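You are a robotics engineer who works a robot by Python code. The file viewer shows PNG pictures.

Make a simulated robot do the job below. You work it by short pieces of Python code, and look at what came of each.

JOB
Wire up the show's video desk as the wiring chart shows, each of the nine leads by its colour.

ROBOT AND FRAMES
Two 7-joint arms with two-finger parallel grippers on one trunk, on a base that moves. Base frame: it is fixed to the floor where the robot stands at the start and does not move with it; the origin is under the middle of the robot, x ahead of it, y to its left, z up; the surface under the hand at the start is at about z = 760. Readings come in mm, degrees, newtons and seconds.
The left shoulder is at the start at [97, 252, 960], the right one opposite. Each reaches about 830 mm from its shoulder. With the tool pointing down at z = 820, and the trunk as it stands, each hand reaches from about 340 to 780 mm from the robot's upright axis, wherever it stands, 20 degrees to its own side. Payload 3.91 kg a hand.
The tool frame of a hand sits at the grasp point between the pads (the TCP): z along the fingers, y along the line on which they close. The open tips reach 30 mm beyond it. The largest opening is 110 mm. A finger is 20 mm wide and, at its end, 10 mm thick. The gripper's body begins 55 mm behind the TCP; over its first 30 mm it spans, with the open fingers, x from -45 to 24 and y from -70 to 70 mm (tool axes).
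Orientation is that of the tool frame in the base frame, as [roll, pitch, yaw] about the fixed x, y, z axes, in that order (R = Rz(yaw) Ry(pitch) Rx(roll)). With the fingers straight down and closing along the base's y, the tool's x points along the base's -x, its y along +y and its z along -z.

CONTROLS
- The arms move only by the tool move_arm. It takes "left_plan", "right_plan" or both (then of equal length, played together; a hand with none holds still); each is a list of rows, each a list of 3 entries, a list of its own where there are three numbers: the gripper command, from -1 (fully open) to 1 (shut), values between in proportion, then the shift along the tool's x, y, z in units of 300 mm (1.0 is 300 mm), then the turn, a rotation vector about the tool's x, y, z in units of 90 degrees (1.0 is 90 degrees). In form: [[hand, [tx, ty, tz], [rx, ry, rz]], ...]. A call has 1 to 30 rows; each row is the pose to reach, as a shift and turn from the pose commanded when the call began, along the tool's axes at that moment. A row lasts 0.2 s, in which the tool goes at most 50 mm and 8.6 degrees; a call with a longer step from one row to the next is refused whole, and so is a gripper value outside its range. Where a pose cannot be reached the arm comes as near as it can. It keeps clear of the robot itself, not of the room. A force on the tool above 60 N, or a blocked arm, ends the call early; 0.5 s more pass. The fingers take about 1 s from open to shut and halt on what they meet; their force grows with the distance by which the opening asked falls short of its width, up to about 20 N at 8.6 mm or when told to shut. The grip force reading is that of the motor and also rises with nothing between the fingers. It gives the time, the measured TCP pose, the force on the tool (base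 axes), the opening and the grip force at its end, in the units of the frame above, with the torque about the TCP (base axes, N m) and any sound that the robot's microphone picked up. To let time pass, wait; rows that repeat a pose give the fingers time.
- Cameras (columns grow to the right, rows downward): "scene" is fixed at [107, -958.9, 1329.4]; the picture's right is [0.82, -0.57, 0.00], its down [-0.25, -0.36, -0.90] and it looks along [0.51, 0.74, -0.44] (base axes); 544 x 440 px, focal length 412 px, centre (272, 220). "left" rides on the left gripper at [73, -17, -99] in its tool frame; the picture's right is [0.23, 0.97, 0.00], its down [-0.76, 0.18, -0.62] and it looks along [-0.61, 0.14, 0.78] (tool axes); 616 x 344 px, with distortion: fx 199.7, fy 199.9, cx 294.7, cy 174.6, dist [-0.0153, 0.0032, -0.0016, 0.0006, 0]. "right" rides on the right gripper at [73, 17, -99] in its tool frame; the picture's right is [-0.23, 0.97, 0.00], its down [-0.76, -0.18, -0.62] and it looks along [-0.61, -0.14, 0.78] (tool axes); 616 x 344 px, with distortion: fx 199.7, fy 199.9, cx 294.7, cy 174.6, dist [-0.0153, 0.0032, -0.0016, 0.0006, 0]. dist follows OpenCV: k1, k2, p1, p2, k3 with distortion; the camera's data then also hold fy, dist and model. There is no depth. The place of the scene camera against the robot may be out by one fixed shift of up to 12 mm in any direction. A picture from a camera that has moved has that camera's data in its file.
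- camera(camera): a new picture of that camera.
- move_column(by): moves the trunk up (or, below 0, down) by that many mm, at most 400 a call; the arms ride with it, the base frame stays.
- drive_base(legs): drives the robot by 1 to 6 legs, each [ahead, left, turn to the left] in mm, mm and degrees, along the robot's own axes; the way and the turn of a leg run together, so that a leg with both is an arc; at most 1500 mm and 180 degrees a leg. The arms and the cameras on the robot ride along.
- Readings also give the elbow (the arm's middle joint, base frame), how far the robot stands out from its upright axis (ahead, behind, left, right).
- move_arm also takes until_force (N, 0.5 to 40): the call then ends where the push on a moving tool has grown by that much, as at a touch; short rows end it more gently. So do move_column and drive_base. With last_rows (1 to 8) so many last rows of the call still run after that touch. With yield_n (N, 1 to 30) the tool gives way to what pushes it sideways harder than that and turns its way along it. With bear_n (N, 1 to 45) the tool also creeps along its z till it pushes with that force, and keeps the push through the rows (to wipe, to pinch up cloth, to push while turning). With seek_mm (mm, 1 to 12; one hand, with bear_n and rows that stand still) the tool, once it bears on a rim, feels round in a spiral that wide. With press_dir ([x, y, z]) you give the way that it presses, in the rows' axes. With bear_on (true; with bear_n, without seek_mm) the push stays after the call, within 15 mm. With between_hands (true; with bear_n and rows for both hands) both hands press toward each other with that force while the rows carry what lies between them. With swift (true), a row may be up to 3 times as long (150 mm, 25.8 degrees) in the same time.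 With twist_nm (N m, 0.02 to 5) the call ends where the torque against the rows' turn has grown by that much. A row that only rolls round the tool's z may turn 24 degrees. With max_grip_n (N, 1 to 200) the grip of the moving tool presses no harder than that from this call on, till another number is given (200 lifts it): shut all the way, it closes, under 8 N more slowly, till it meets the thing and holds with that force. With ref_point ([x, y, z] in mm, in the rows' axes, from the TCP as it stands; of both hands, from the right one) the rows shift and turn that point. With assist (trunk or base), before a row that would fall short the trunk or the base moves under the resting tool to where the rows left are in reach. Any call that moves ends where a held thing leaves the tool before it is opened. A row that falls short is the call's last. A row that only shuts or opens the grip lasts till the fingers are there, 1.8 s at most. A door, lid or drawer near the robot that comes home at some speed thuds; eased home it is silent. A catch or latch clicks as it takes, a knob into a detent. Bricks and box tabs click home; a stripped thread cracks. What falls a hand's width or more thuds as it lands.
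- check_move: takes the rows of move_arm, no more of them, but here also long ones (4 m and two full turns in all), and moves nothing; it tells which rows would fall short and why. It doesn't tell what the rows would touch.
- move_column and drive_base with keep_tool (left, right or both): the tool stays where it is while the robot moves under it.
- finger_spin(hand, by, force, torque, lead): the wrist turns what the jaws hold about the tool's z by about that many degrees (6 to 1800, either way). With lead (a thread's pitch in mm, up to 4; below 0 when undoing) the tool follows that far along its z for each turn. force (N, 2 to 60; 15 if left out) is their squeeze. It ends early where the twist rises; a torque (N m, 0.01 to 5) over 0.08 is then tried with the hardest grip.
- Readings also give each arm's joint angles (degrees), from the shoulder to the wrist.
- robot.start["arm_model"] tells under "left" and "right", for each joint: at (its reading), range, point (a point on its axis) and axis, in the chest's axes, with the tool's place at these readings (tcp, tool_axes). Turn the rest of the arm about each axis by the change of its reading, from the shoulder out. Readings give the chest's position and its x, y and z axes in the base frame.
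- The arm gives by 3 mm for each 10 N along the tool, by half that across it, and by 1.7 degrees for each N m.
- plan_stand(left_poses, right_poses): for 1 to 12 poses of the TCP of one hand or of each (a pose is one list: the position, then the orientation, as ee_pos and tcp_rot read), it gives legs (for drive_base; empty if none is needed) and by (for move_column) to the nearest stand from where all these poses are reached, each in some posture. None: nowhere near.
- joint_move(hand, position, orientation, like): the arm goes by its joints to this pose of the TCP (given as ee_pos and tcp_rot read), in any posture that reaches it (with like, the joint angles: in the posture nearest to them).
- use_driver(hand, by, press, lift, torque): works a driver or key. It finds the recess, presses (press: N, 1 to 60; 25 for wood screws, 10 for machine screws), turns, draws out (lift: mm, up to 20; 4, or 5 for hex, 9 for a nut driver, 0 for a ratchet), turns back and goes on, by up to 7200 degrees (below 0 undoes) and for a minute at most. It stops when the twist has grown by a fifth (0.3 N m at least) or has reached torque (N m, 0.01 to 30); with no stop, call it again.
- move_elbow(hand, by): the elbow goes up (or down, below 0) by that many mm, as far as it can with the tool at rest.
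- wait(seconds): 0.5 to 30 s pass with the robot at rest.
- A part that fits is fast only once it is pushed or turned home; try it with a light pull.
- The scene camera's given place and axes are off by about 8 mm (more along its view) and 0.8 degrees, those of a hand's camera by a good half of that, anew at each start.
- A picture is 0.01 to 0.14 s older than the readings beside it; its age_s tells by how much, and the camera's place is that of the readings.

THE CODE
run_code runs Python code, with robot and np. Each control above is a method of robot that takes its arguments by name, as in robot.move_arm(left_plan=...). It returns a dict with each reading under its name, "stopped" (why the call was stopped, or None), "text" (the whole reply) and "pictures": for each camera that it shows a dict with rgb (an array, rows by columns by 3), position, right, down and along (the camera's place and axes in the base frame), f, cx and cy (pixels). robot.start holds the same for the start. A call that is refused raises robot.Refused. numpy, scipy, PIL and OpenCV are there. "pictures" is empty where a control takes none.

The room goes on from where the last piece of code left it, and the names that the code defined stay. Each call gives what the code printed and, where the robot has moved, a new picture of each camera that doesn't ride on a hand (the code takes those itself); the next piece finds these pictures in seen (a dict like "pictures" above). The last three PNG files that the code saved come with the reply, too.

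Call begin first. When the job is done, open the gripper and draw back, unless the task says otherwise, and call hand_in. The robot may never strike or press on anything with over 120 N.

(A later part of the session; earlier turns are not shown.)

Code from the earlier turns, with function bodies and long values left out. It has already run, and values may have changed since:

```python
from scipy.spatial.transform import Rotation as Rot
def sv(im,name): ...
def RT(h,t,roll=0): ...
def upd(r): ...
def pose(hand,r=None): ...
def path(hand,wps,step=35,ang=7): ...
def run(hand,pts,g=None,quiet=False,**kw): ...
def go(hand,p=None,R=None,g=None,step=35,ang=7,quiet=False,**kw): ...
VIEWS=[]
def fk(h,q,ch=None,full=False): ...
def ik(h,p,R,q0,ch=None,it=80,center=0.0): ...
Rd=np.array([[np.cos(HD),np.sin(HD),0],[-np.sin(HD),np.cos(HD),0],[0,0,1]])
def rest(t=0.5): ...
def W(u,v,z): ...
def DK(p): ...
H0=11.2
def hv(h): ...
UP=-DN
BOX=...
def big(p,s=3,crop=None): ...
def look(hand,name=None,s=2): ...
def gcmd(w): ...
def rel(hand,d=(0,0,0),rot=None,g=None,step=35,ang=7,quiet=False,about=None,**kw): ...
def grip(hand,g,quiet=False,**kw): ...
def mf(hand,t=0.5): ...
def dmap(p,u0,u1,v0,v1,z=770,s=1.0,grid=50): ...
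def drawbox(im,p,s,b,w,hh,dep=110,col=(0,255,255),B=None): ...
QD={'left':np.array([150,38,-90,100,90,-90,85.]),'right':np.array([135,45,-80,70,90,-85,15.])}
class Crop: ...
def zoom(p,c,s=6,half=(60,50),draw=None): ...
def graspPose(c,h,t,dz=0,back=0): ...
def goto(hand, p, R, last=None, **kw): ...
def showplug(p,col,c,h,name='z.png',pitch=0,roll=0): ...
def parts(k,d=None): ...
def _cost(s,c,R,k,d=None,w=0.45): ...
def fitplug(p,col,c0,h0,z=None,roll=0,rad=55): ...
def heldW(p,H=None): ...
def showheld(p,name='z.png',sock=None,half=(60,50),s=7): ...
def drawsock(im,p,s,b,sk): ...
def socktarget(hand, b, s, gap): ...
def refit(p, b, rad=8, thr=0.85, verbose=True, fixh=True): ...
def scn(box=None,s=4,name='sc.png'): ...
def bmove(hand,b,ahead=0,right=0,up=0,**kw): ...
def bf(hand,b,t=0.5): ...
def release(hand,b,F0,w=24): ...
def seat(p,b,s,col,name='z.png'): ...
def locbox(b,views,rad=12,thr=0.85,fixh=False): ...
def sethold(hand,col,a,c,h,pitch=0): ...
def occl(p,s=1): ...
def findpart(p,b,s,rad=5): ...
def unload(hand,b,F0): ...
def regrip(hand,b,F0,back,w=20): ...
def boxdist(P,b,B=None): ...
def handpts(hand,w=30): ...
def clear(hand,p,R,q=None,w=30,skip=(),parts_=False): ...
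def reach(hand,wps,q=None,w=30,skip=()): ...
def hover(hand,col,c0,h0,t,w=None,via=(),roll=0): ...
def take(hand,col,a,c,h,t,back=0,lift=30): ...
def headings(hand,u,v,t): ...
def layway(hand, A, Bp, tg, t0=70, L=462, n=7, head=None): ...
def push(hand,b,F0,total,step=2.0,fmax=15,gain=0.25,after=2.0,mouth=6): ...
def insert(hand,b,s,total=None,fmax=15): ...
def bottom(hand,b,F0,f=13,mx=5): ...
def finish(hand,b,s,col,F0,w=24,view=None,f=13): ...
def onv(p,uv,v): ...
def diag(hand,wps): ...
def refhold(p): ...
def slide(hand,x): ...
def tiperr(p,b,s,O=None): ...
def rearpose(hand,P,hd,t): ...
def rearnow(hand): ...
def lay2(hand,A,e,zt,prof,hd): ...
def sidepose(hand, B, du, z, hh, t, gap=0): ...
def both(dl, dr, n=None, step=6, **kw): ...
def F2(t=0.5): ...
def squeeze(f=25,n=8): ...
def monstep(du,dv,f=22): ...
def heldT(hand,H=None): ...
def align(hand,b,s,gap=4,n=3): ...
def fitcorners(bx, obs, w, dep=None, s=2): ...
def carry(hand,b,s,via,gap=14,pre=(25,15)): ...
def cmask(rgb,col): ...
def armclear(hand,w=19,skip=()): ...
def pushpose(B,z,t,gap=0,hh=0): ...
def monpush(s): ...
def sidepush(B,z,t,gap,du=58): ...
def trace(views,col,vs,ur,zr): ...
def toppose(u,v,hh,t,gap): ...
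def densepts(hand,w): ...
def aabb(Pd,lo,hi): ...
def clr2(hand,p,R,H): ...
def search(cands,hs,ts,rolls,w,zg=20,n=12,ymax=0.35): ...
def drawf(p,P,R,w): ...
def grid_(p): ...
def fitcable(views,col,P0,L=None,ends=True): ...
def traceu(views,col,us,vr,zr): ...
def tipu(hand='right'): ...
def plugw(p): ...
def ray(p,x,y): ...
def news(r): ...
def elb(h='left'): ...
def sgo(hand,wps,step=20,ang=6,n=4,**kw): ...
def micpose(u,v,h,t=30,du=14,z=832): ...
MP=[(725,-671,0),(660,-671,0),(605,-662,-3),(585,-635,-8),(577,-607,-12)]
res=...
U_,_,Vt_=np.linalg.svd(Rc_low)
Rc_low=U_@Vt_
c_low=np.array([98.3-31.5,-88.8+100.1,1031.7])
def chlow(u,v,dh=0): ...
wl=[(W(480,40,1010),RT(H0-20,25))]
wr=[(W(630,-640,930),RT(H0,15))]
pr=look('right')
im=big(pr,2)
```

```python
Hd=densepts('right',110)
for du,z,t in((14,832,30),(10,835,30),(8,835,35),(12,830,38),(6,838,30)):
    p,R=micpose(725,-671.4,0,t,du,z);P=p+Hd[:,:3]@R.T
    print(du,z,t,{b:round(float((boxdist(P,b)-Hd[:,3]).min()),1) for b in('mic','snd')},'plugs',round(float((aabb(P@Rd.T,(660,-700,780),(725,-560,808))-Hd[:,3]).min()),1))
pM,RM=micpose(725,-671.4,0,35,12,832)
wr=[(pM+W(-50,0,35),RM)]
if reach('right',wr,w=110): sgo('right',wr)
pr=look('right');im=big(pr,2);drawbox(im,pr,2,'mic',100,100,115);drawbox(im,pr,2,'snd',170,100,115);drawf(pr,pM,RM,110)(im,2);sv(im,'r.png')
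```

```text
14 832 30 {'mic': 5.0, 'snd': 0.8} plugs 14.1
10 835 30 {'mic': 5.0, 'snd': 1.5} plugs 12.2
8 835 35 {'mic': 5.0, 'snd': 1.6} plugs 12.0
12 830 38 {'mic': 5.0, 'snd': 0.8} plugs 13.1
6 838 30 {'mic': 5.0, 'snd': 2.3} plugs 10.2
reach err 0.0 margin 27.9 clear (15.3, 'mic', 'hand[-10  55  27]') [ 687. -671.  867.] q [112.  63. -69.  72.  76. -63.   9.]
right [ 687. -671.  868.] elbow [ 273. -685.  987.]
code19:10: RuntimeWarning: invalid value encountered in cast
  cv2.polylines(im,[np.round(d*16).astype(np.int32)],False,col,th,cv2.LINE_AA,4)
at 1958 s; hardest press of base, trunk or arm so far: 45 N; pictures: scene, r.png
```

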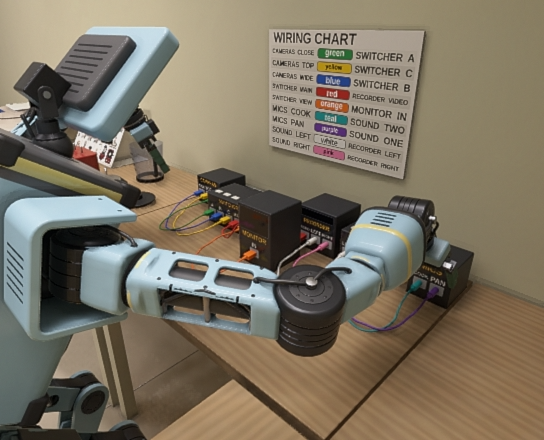

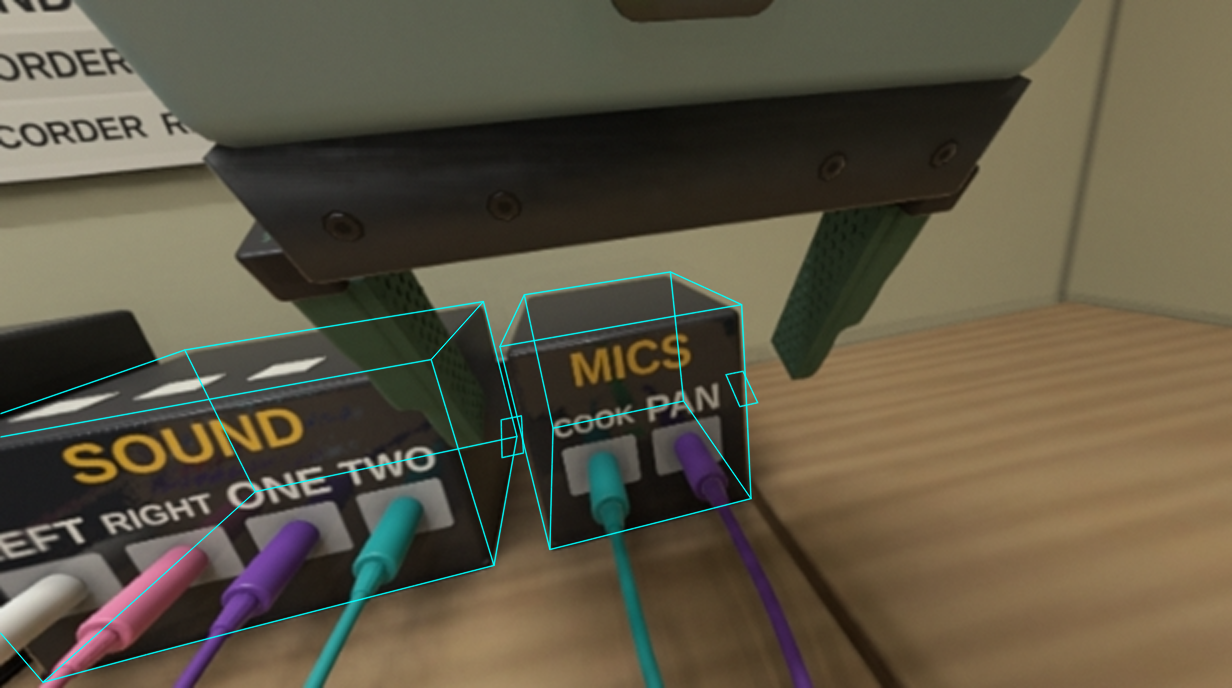

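```python
def micpose(u,v,h,t=35,du=12,z=821):
    R=RT(H0+h,t);return W(u,v,z)+hv(H0+h)*du,R
pM,RM=micpose(725,-672.6,0)
r=run('right',path('right',[(pM+W(-35,0,12),RM),(pM,RM)],step=6),until_force=4,quiet=True)
print(DK(pose('right')[0]).round(1),r['stopped'],elb('right'))
if not r['stopped']:
    F0=Rd@mf('right')
    r=grip('right',1,max_grip_n=200,quiet=True);print(r['right_width'],r['right_gripper_force'],(Rd@mf('right')-F0).round(1))
    pa=look('right')
    for k in range(2):
        r=rel('right',W(-30,1,0),step=5,until_force=18,quiet=True);print(DK(pose('right')[0]).round(1),(Rd@mf('right')-F0).round(1),r['right_width'],elb('right'))
        if r['stopped']: break
    pb=look('right');sv(np.vstack([big(pa,2)[180:],big(pb,2)[180:]]),'r.png');scn((320,190,490,360),6)
```

```text
[ 737.5 -672.2  823. ] None [ 324. -643.  970.]
100.1 19.6 [ 0.3 -0.1 -0.1]
[ 711.4 -672.3  822.2] [9.5 0.1 1. ] 100.0 [ 290. -670.  974.]
[ 681.2 -670.5  822.5] [ 7.3 -0.3  1.3] 100.0 [ 263. -690.  973.]
at 1969 s; hardest press of base, trunk or arm so far: 45 N; pictures: scene, r.png, sc.png
```

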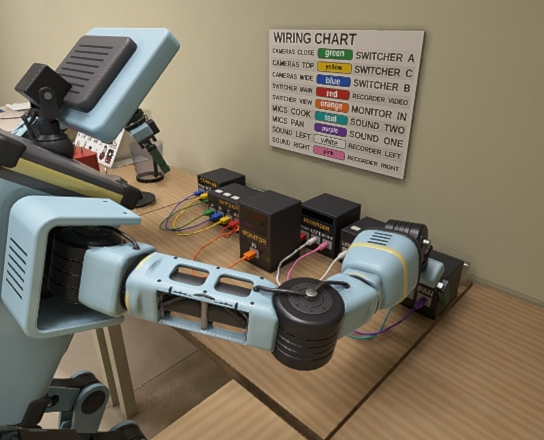

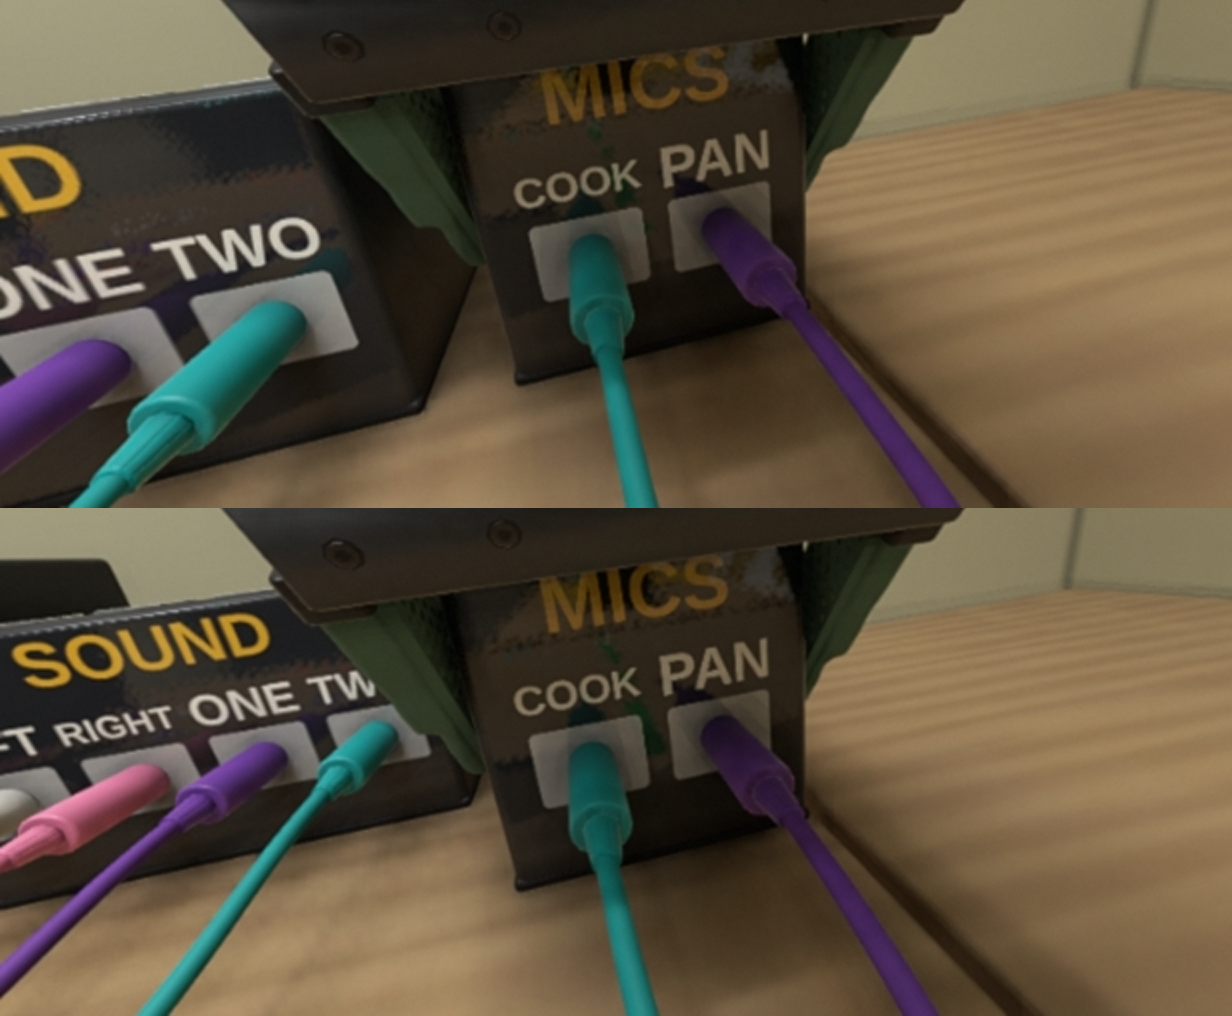

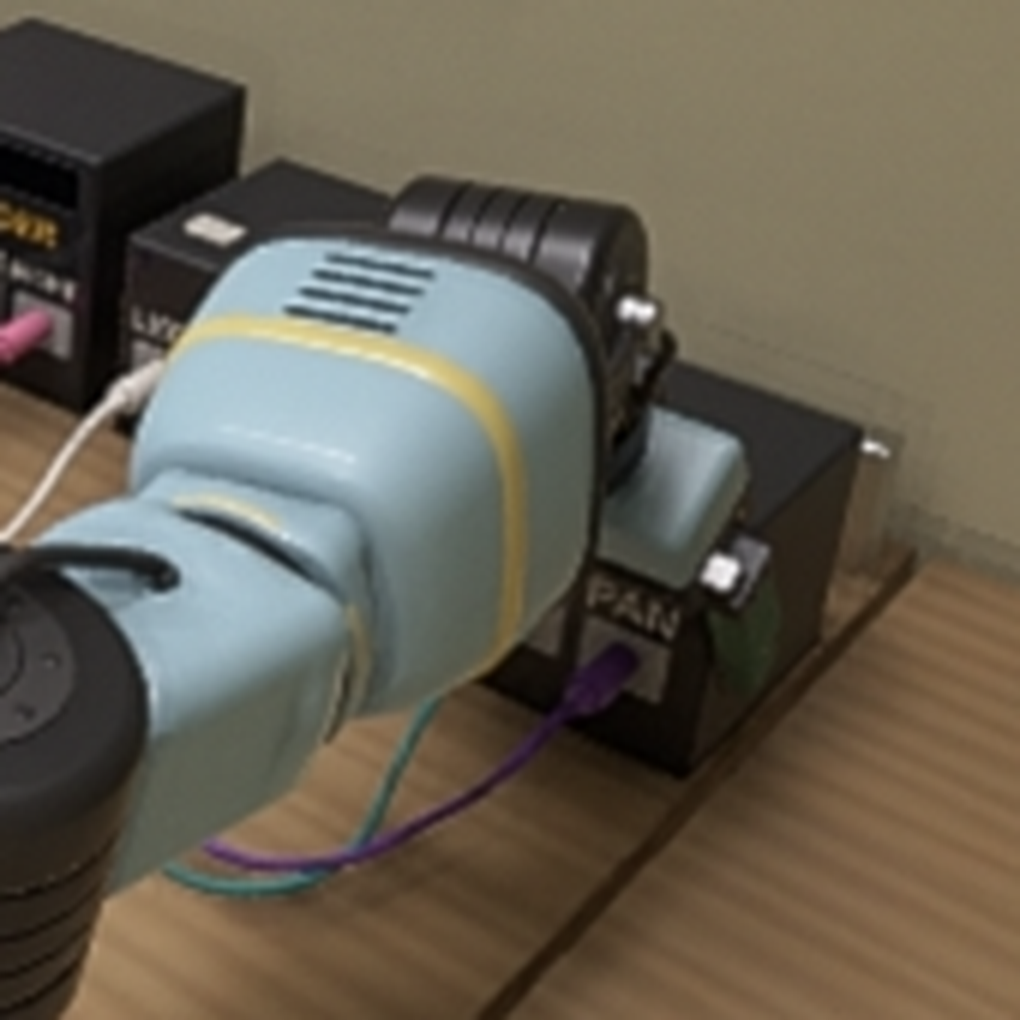

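```python
def micgo(u,v,h):
    p,R=micpose(u,v,h,z=822.3);r=go('right',p,R,step=5,ang=1.5,until_force=20,quiet=True)
    q=rest();print((u,v,h),DK(pose('right')[0]).round(1),(Rd@np.array(q['right_mean force'])-F0).round(1),'T',q['right_wrist_torque'],'w',q['right_width'],elb('right'),'leant' in r['text'])
    return not r['stopped'] and q['right_width']<103
for m in((640,-668,-1),(620,-657,-6),(602,-642,-11)):
    if not micgo(*m): break
pb=look('right');sv(big(pb,2),'r.png');scn((300,190,490,380),5)
```

```text
(640, -668, -1) [ 653.2 -667.9  823.1] [ 9.4 -1.3  3. ] T [-0.11, 0.25, -0.05] w 100.0 [ 235. -703.  978.] False
(620, -657, -6) [ 630.4 -661.6  822.3] [ 7.5 -4.8  2.9] T [-0.03, 0.39, -0.07] w 100.0 [ 222. -711.  977.] False
(602, -642, -11) [ 612.3 -645.4  823.3] [ 8.5 -7.3  3.5] T [0.01, 0.27, -0.22] w 100.0 [ 210. -714.  979.] False
at 1976 s; hardest press of base, trunk or arm so far: 45 N; pictures: scene, r.png, sc.png
```

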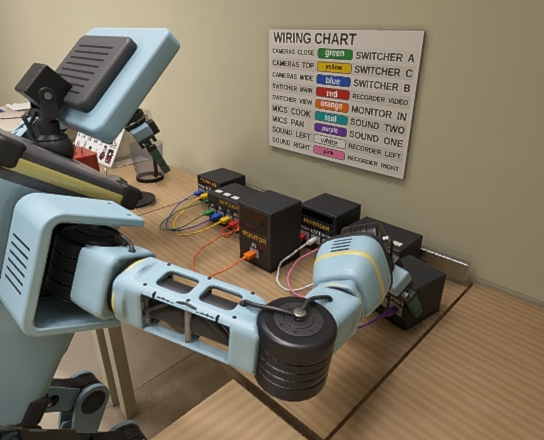

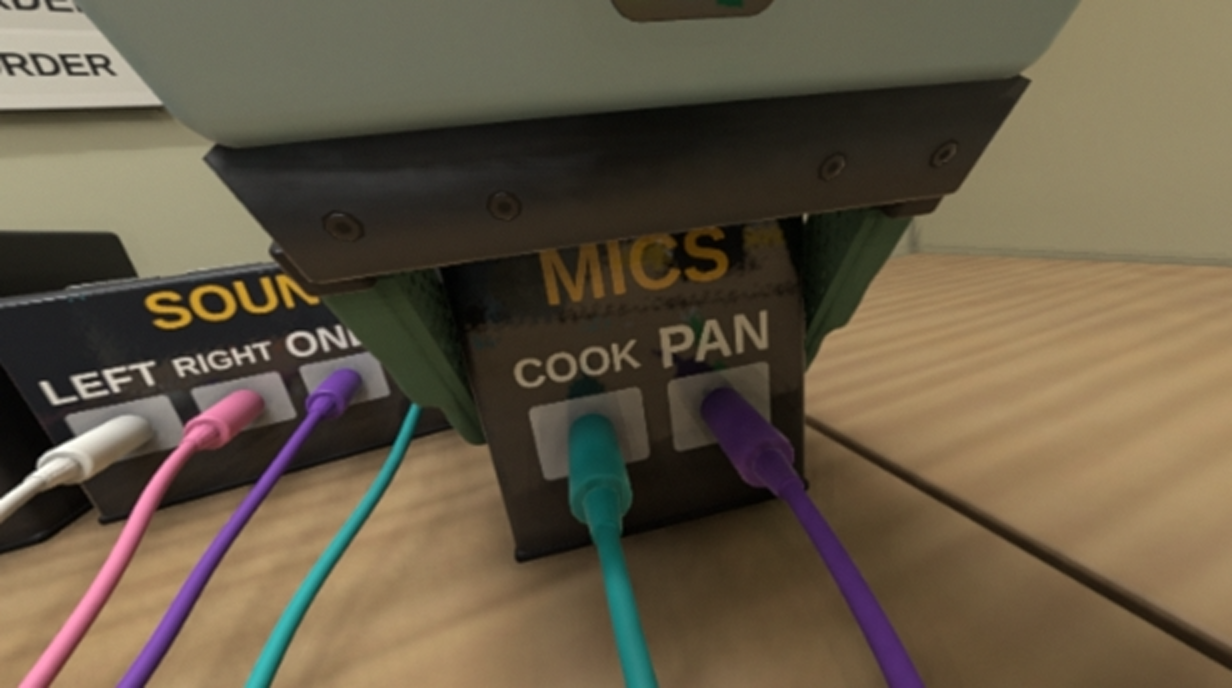

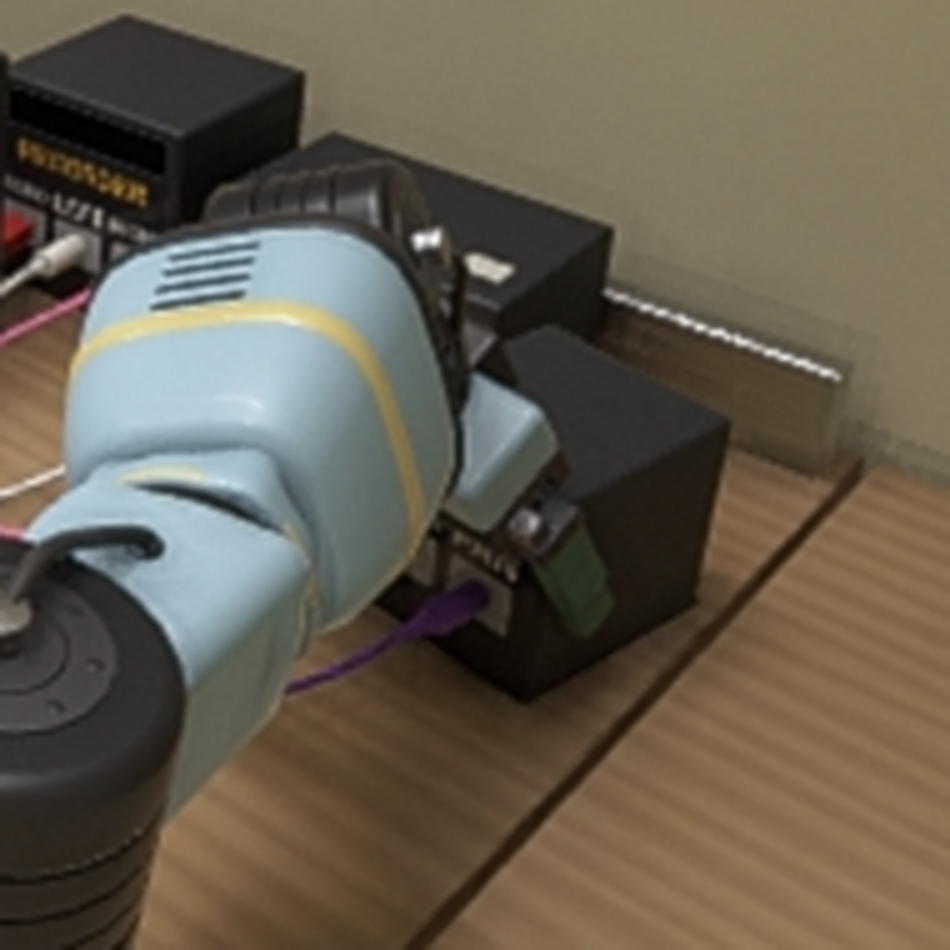

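```python
for m in((588,-624,-12),(575,-607,-12)):
    if not micgo(*m): break
p,R=pose('right');hd=np.degrees(np.arctan2(-R[0,1],R[1,1]));print('heading',hd-H0,'face',DK(p-hv(hd)*12.5))
pb=look('right');sv(big(pb,2),'r.png');scn((300,190,490,380),5)
```

```text
(588, -624, -12) [ 600.5 -627.7  823.1] [  6.4 -10.7   5.5] T [0.1, 0.35, -0.14] w 100.1 [ 208. -715.  979.] False
(575, -607, -12) [ 585.1 -607.8  822.9] [ 5.  -7.7  5.8] T [-0.17, 0.51, -0.1] w 100.1 [ 200. -720.  985.] False
heading -12.05735768271507 face [ 572.86 -605.21  822.9 ]
at 1980 s; hardest press of base, trunk or arm so far: 45 N; pictures: scene, r.png, sc.png
```

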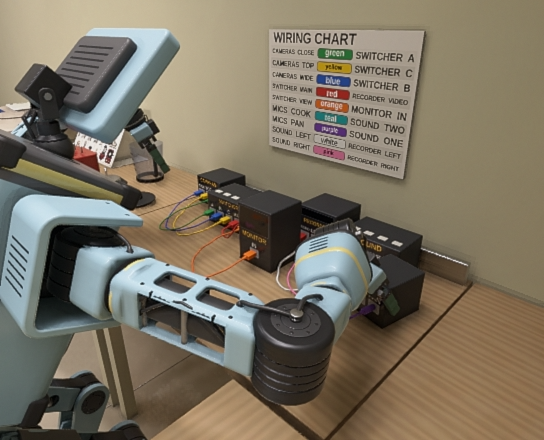

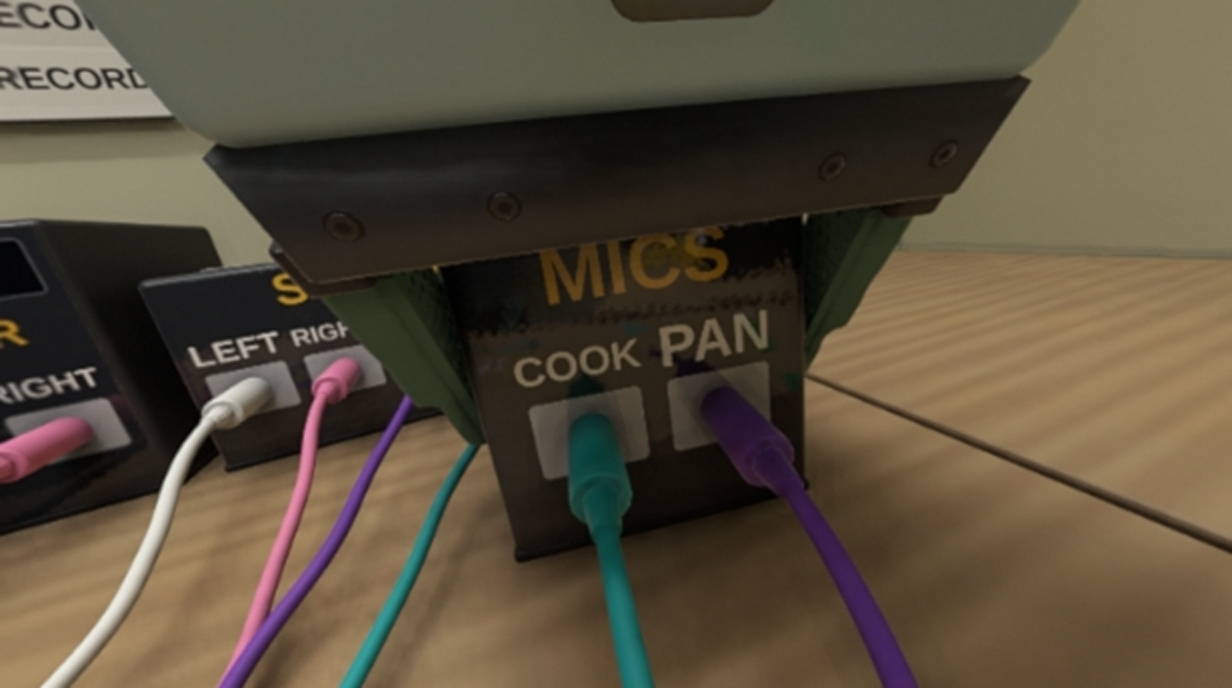

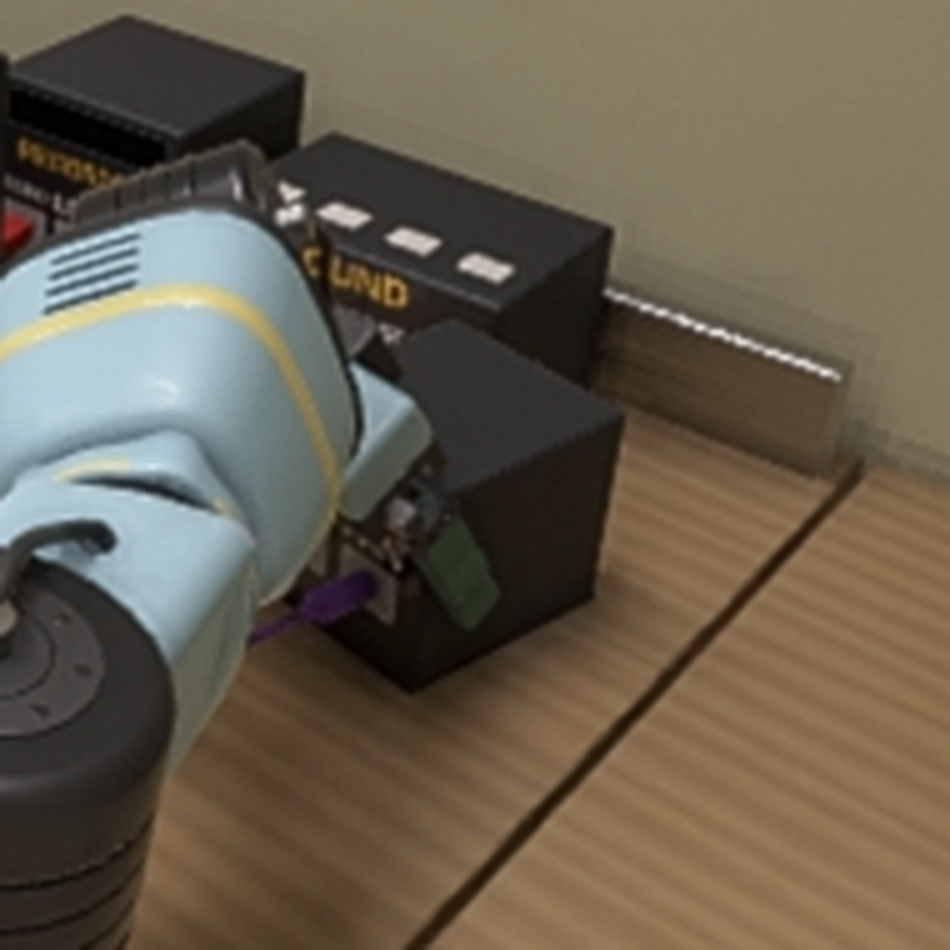

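```python
F=Rd@mf('right')-F0
rel('right',W(*(F*0.17)),step=2,quiet=True);print((Rd@mf('right')-F0).round(1))
grip('right',-1,quiet=True)
p,R=pose('right');hd=np.degrees(np.arctan2(-R[0,1],R[1,1]));fc=p-hv(hd)*12.5;BOX['mic']=np.r_[fc[:2],hd]
rel('right',-R[:,2]*35,step=8,quiet=True,until_force=4)
rel('right',-hv(hd)*35+UP*60,step=15,quiet=True,until_force=4)
wr=[(W(500,-590,935),RT(H0-5,15))]
if reach('right',wr,w=110): sgo('right',wr)
pm1=look('right');im=big(pm1,2);drawbox(im,pm1,2,'mic',100,100,115);drawbox(im,pm1,2,'snd',170,100,115);sv(im,'r.png')
wr=[(W(560,-530,945),RT(H0-10,15)),(W(665,-520,935),RT(H0-10,12))]
if reach('right',wr,w=110): sgo('right',wr)
pm2=look('right');im=big(pm2,2);sv(im,'r2.png')
sv(zoom(pm2,W(690,-560,800),7,(80,60)),'a.png')
```

```text
[ 2.7 -6.4  5.5]
reach err 0.0 margin 18.0 clear (44.5, 'mic', 'hand[-10 -55  27]') [ 522. -594.  915.] q [117.  78. -62. 111.  86. -97.  37.]
right [ 502. -590.  935.] elbow [ 196. -719. 1015.]
reach err 0.0 margin 15.2 clear (44.0, 'mic', 'hand[ 10 -55  27]') [ 665. -520.  935.] q [130.  46. -80.  73.  82. -95.  36.]
right [ 664. -519.  934.] elbow [ 350. -616. 1021.]
at 1993 s; hardest press of base, trunk or arm so far: 45 N; pictures: scene, r.png, r2.png, a.png
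```

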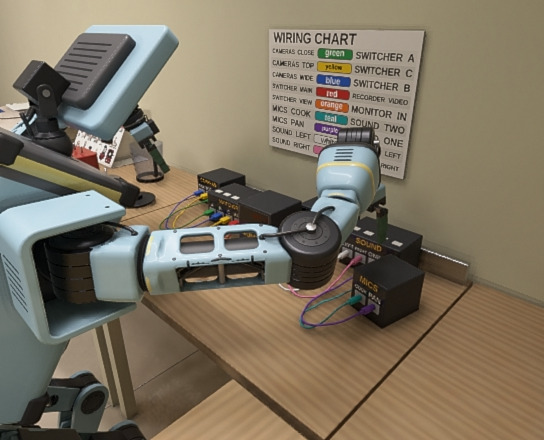

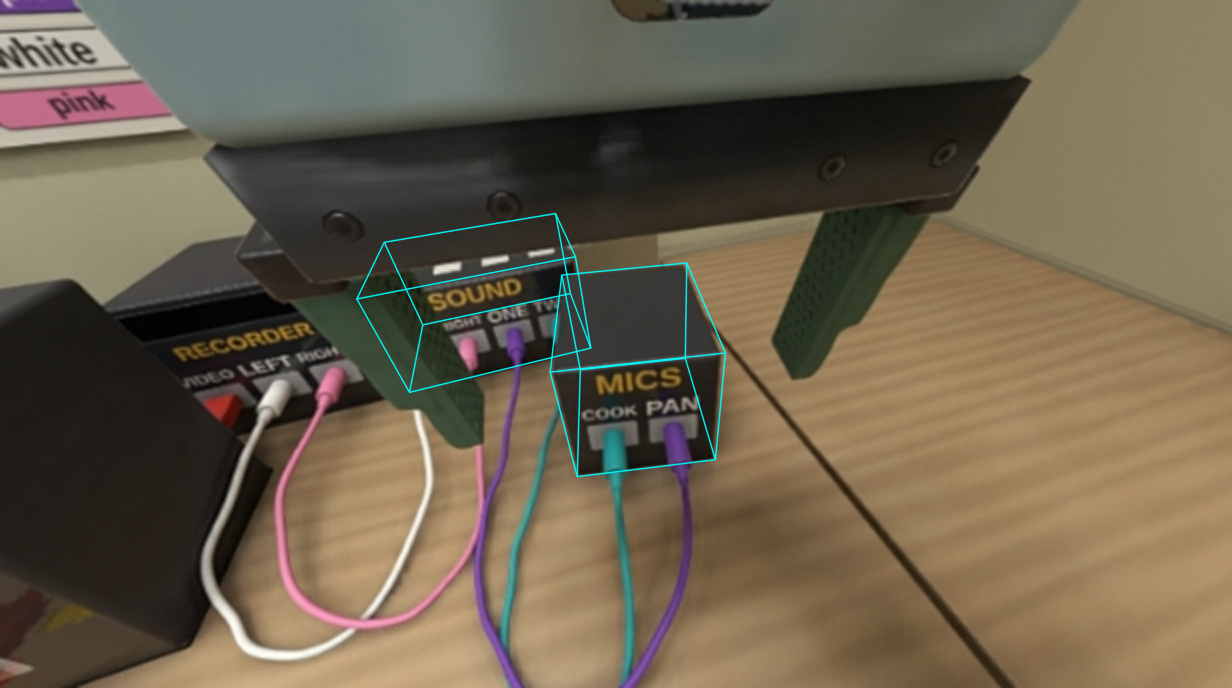

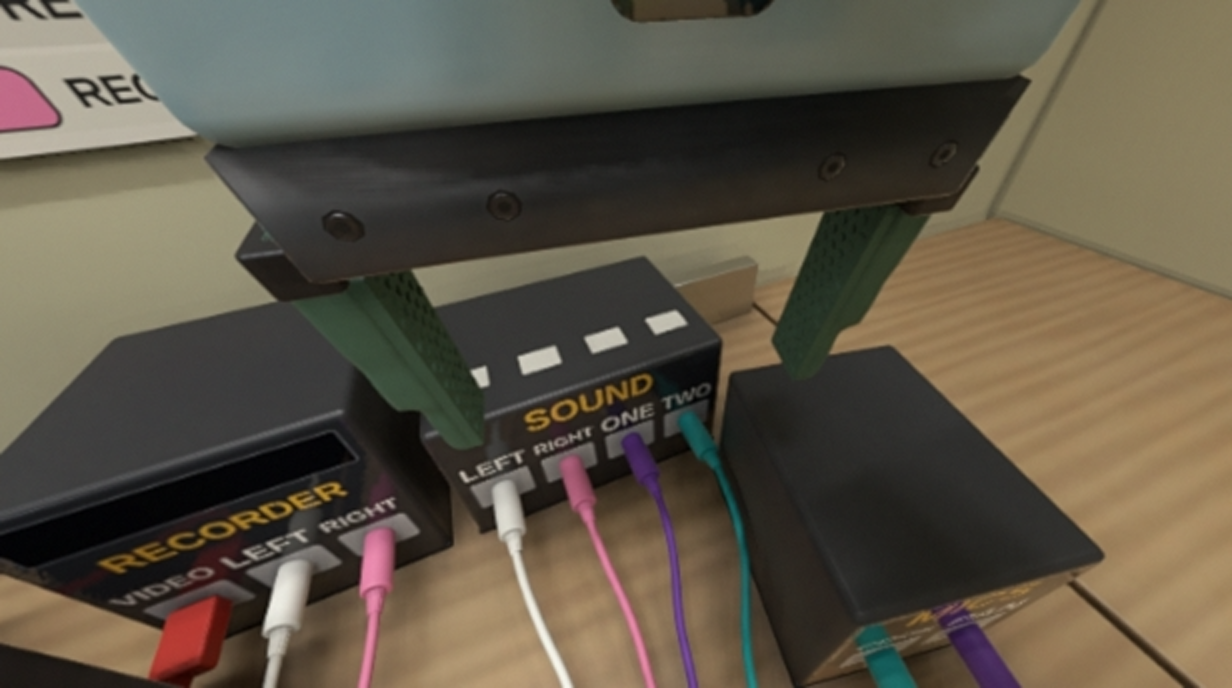

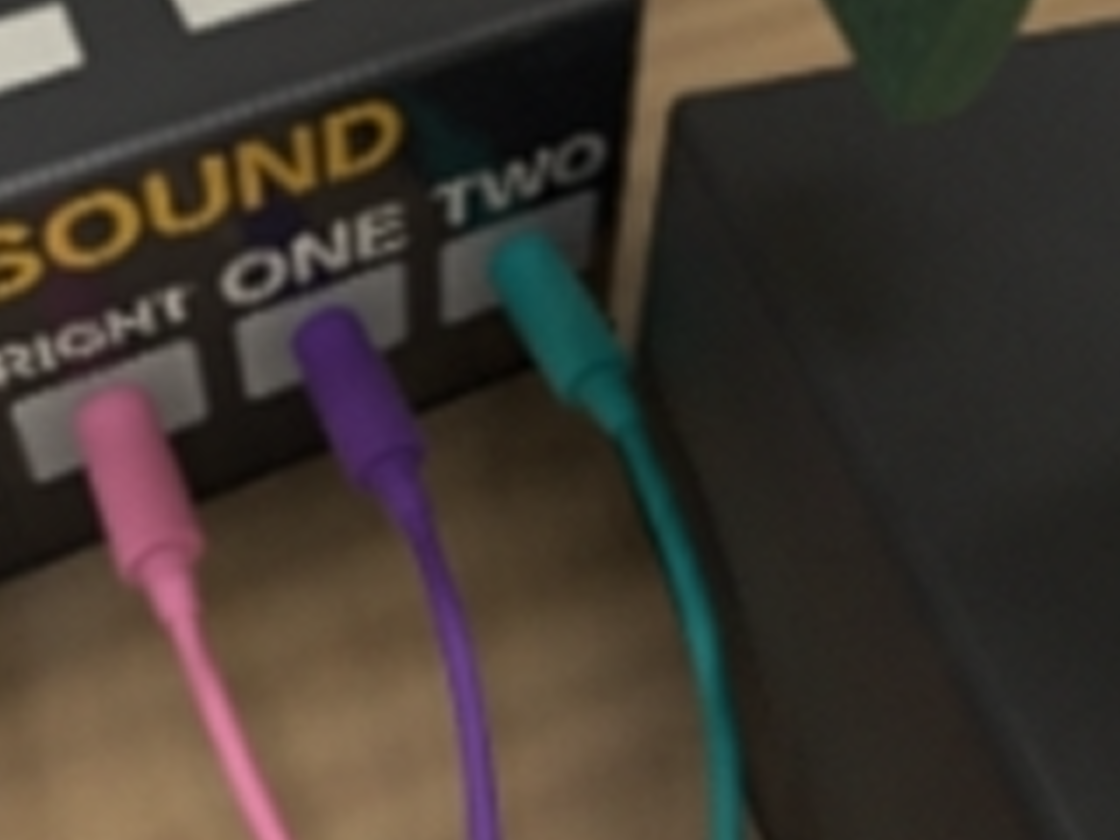

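```python
wr=[(W(560,-500,960),RT(H0+5,20)),(W(430,-420,1000),RT(H0+30,25))]
if reach('right',wr,w=110): sgo('right',wr)
wl=[(W(580,-70,970),RT(H0-55,25)),(W(680,-110,935),RT(H0-80,25,0))]
if reach('left',wl,w=110): sgo('left',wl)
plv=look('left','l.png',2)
old=[p for p in VIEWS if p['hand']=='left' and np.linalg.norm(p['tp']-plv['tp'])<6 and p['w']>100]
print([(p['id']) for p in old])
sv(np.hstack([zoom(p,W(695,-304,806),14,(20,24),plugw(p)) for p in(old[0],old[-2],plv)]),'a.png')
```

```text
reach err 0.0 margin 11.0 clear (47.8, 'mic', 'hand[ 10 -65  27]') [ 646. -515.  939.] q [132.  71. -65. 133. 100. -91.  34.]
right [ 429. -422.  998.] elbow [ 235. -705. 1025.]
reach err 0.0 margin 21.9 clear (43.8, 'sw', 'hand[10 55 27]') [ 680. -110.  935.] q [127.  13. -77.  56.  99. -83. -37.]
left [ 680. -109.  936.] elbow [ 422.  150. 1046.]
[393, 394, 395, 396, 397, 398, 399, 400, 401, 402, 405, 431]
at 2003 s; hardest press of base, trunk or arm so far: 45 N; pictures: scene, l.png, a.png
```

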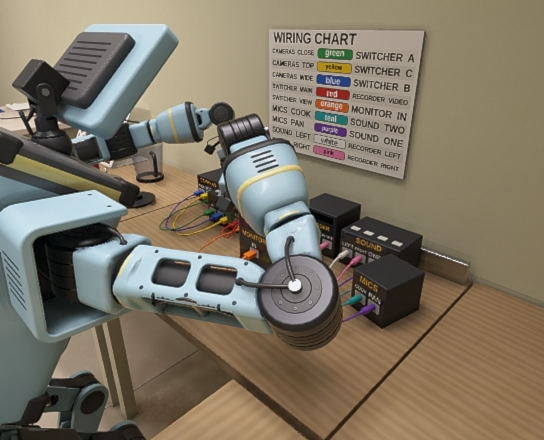

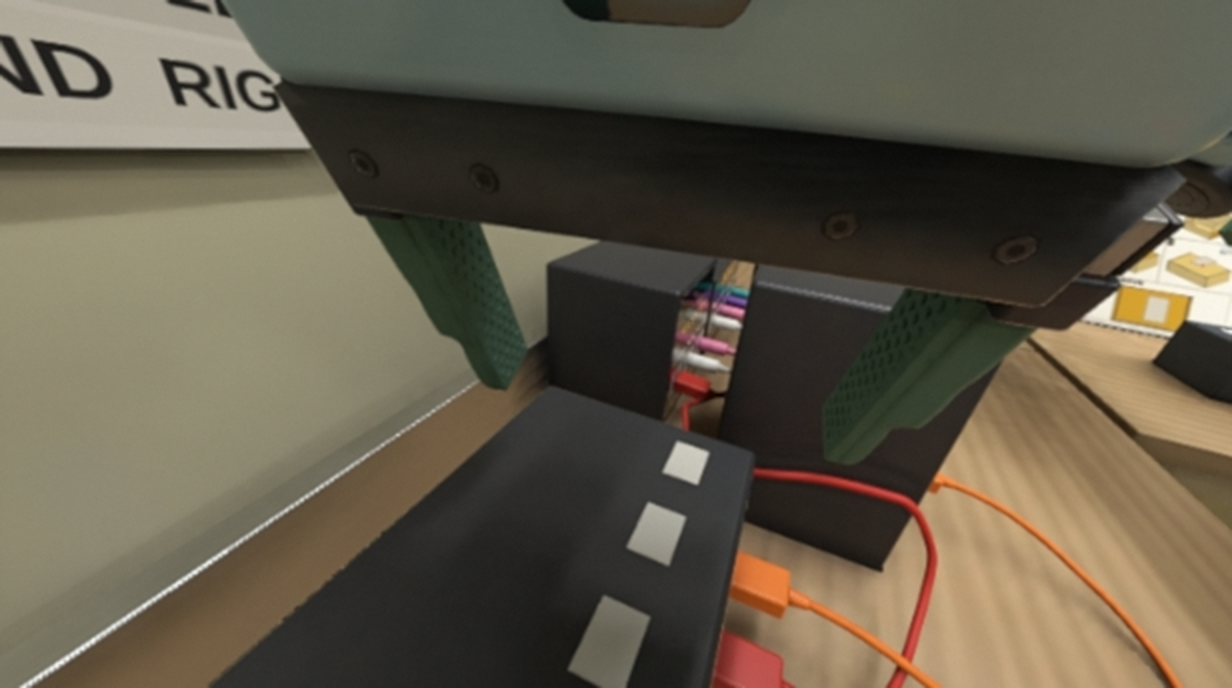

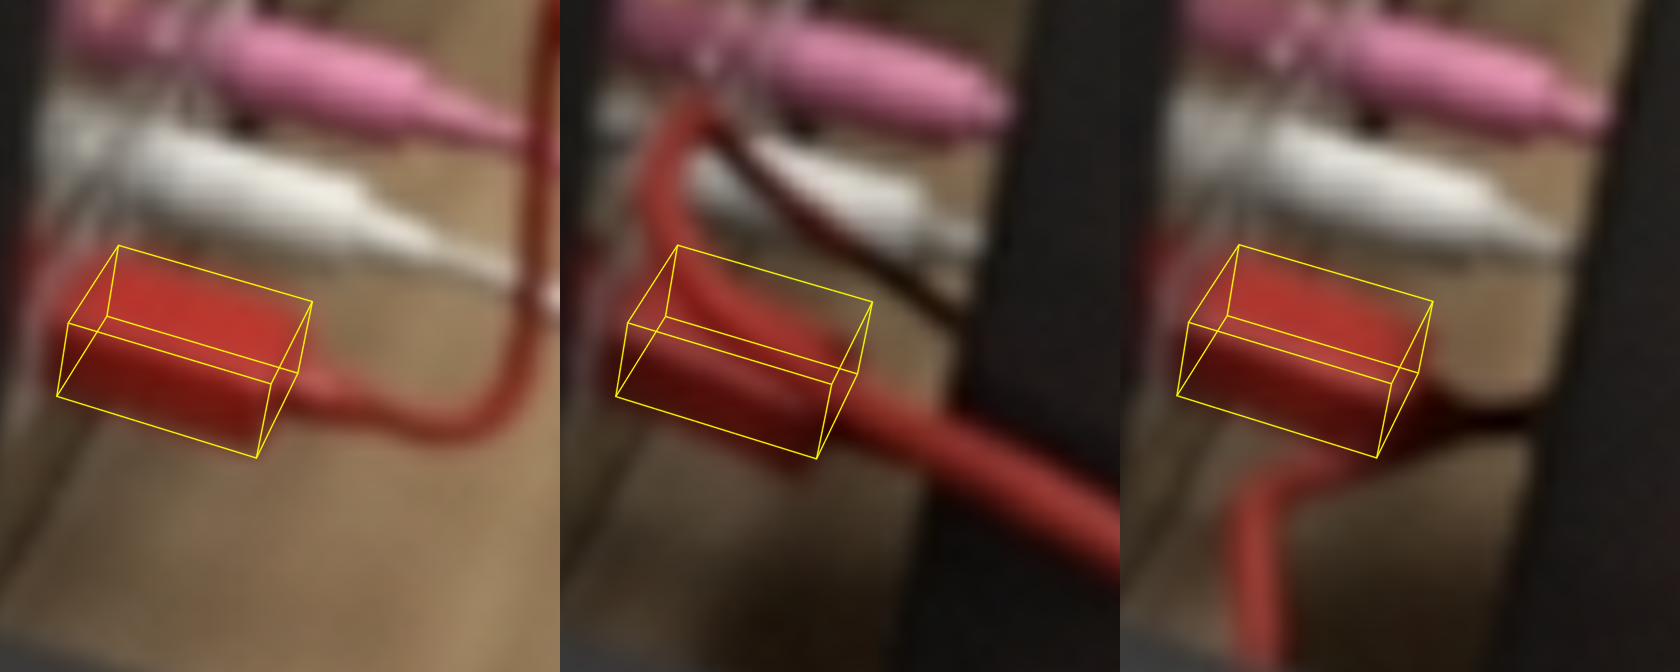

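```python
wl=[(W(580,-70,970),RT(H0-55,25)),(W(480,-120,900),RT(H0-55,25))]
if reach('left',wl,w=110): sgo('left',wl)
pq1=look('left');im=big(pq1,2);drawbox(im,pq1,2,'mon',120,170,118);sv(im,'l.png')
wl=[(W(480,40,1010),RT(H0-20,25))]
if reach('left',wl,w=110): sgo('left',wl)
grip('right',gcmd(80),quiet=True)
wr=[(W(520,-450,950),RT(H0+50,22)),(W(620,-450,935),RT(H0+75,22)),(W(680,-425,935),RT(H0+88,22))]
if reach('right',wr,w=80): sgo('right',wr)
pq2=look('right');im=big(pq2,2);drawbox(im,pq2,2,'mon',120,170,118);drawbox(im,pq2,2,'rec',130,125,115);sv(im,'r.png')
sv(np.hstack([zoom(p,W(690,-304,805),14,(28,30),plugw(p)) for p in(VIEWS[404],pq2)]),'a.png')
```

```text
reach err 0.0 margin 25.3 clear (50.4, 'sw', 'hand[10 65 27]') [ 663. -102.  942.] q [126.  31. -82. 119.  81. -76.  34.]
left [ 479. -119.  900.] elbow [ 389.  252. 1032.]
reach err 0.0 margin 18.5 clear (103.3, 'sw', 'hand[-10  65  27]') [ 479. -103.  911.] q [138.  52. -75. 125.  92. -91.  54.]
left [ 481.   40. 1011.] elbow [ 312.  344. 1089.]
reach err 0.0 margin 12.9 clear (25.1, 'rec', 'hand[ 10 -40  27]') [ 680. -425.  935.] q [124.  34. -73.  55. 101. -95. -65.]
right [ 680. -427.  935.] elbow [ 388. -561. 1021.]
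at 2018 s; hardest press of base, trunk or arm so far: 45 N; pictures: scene, l.png, r.png, a.png
```

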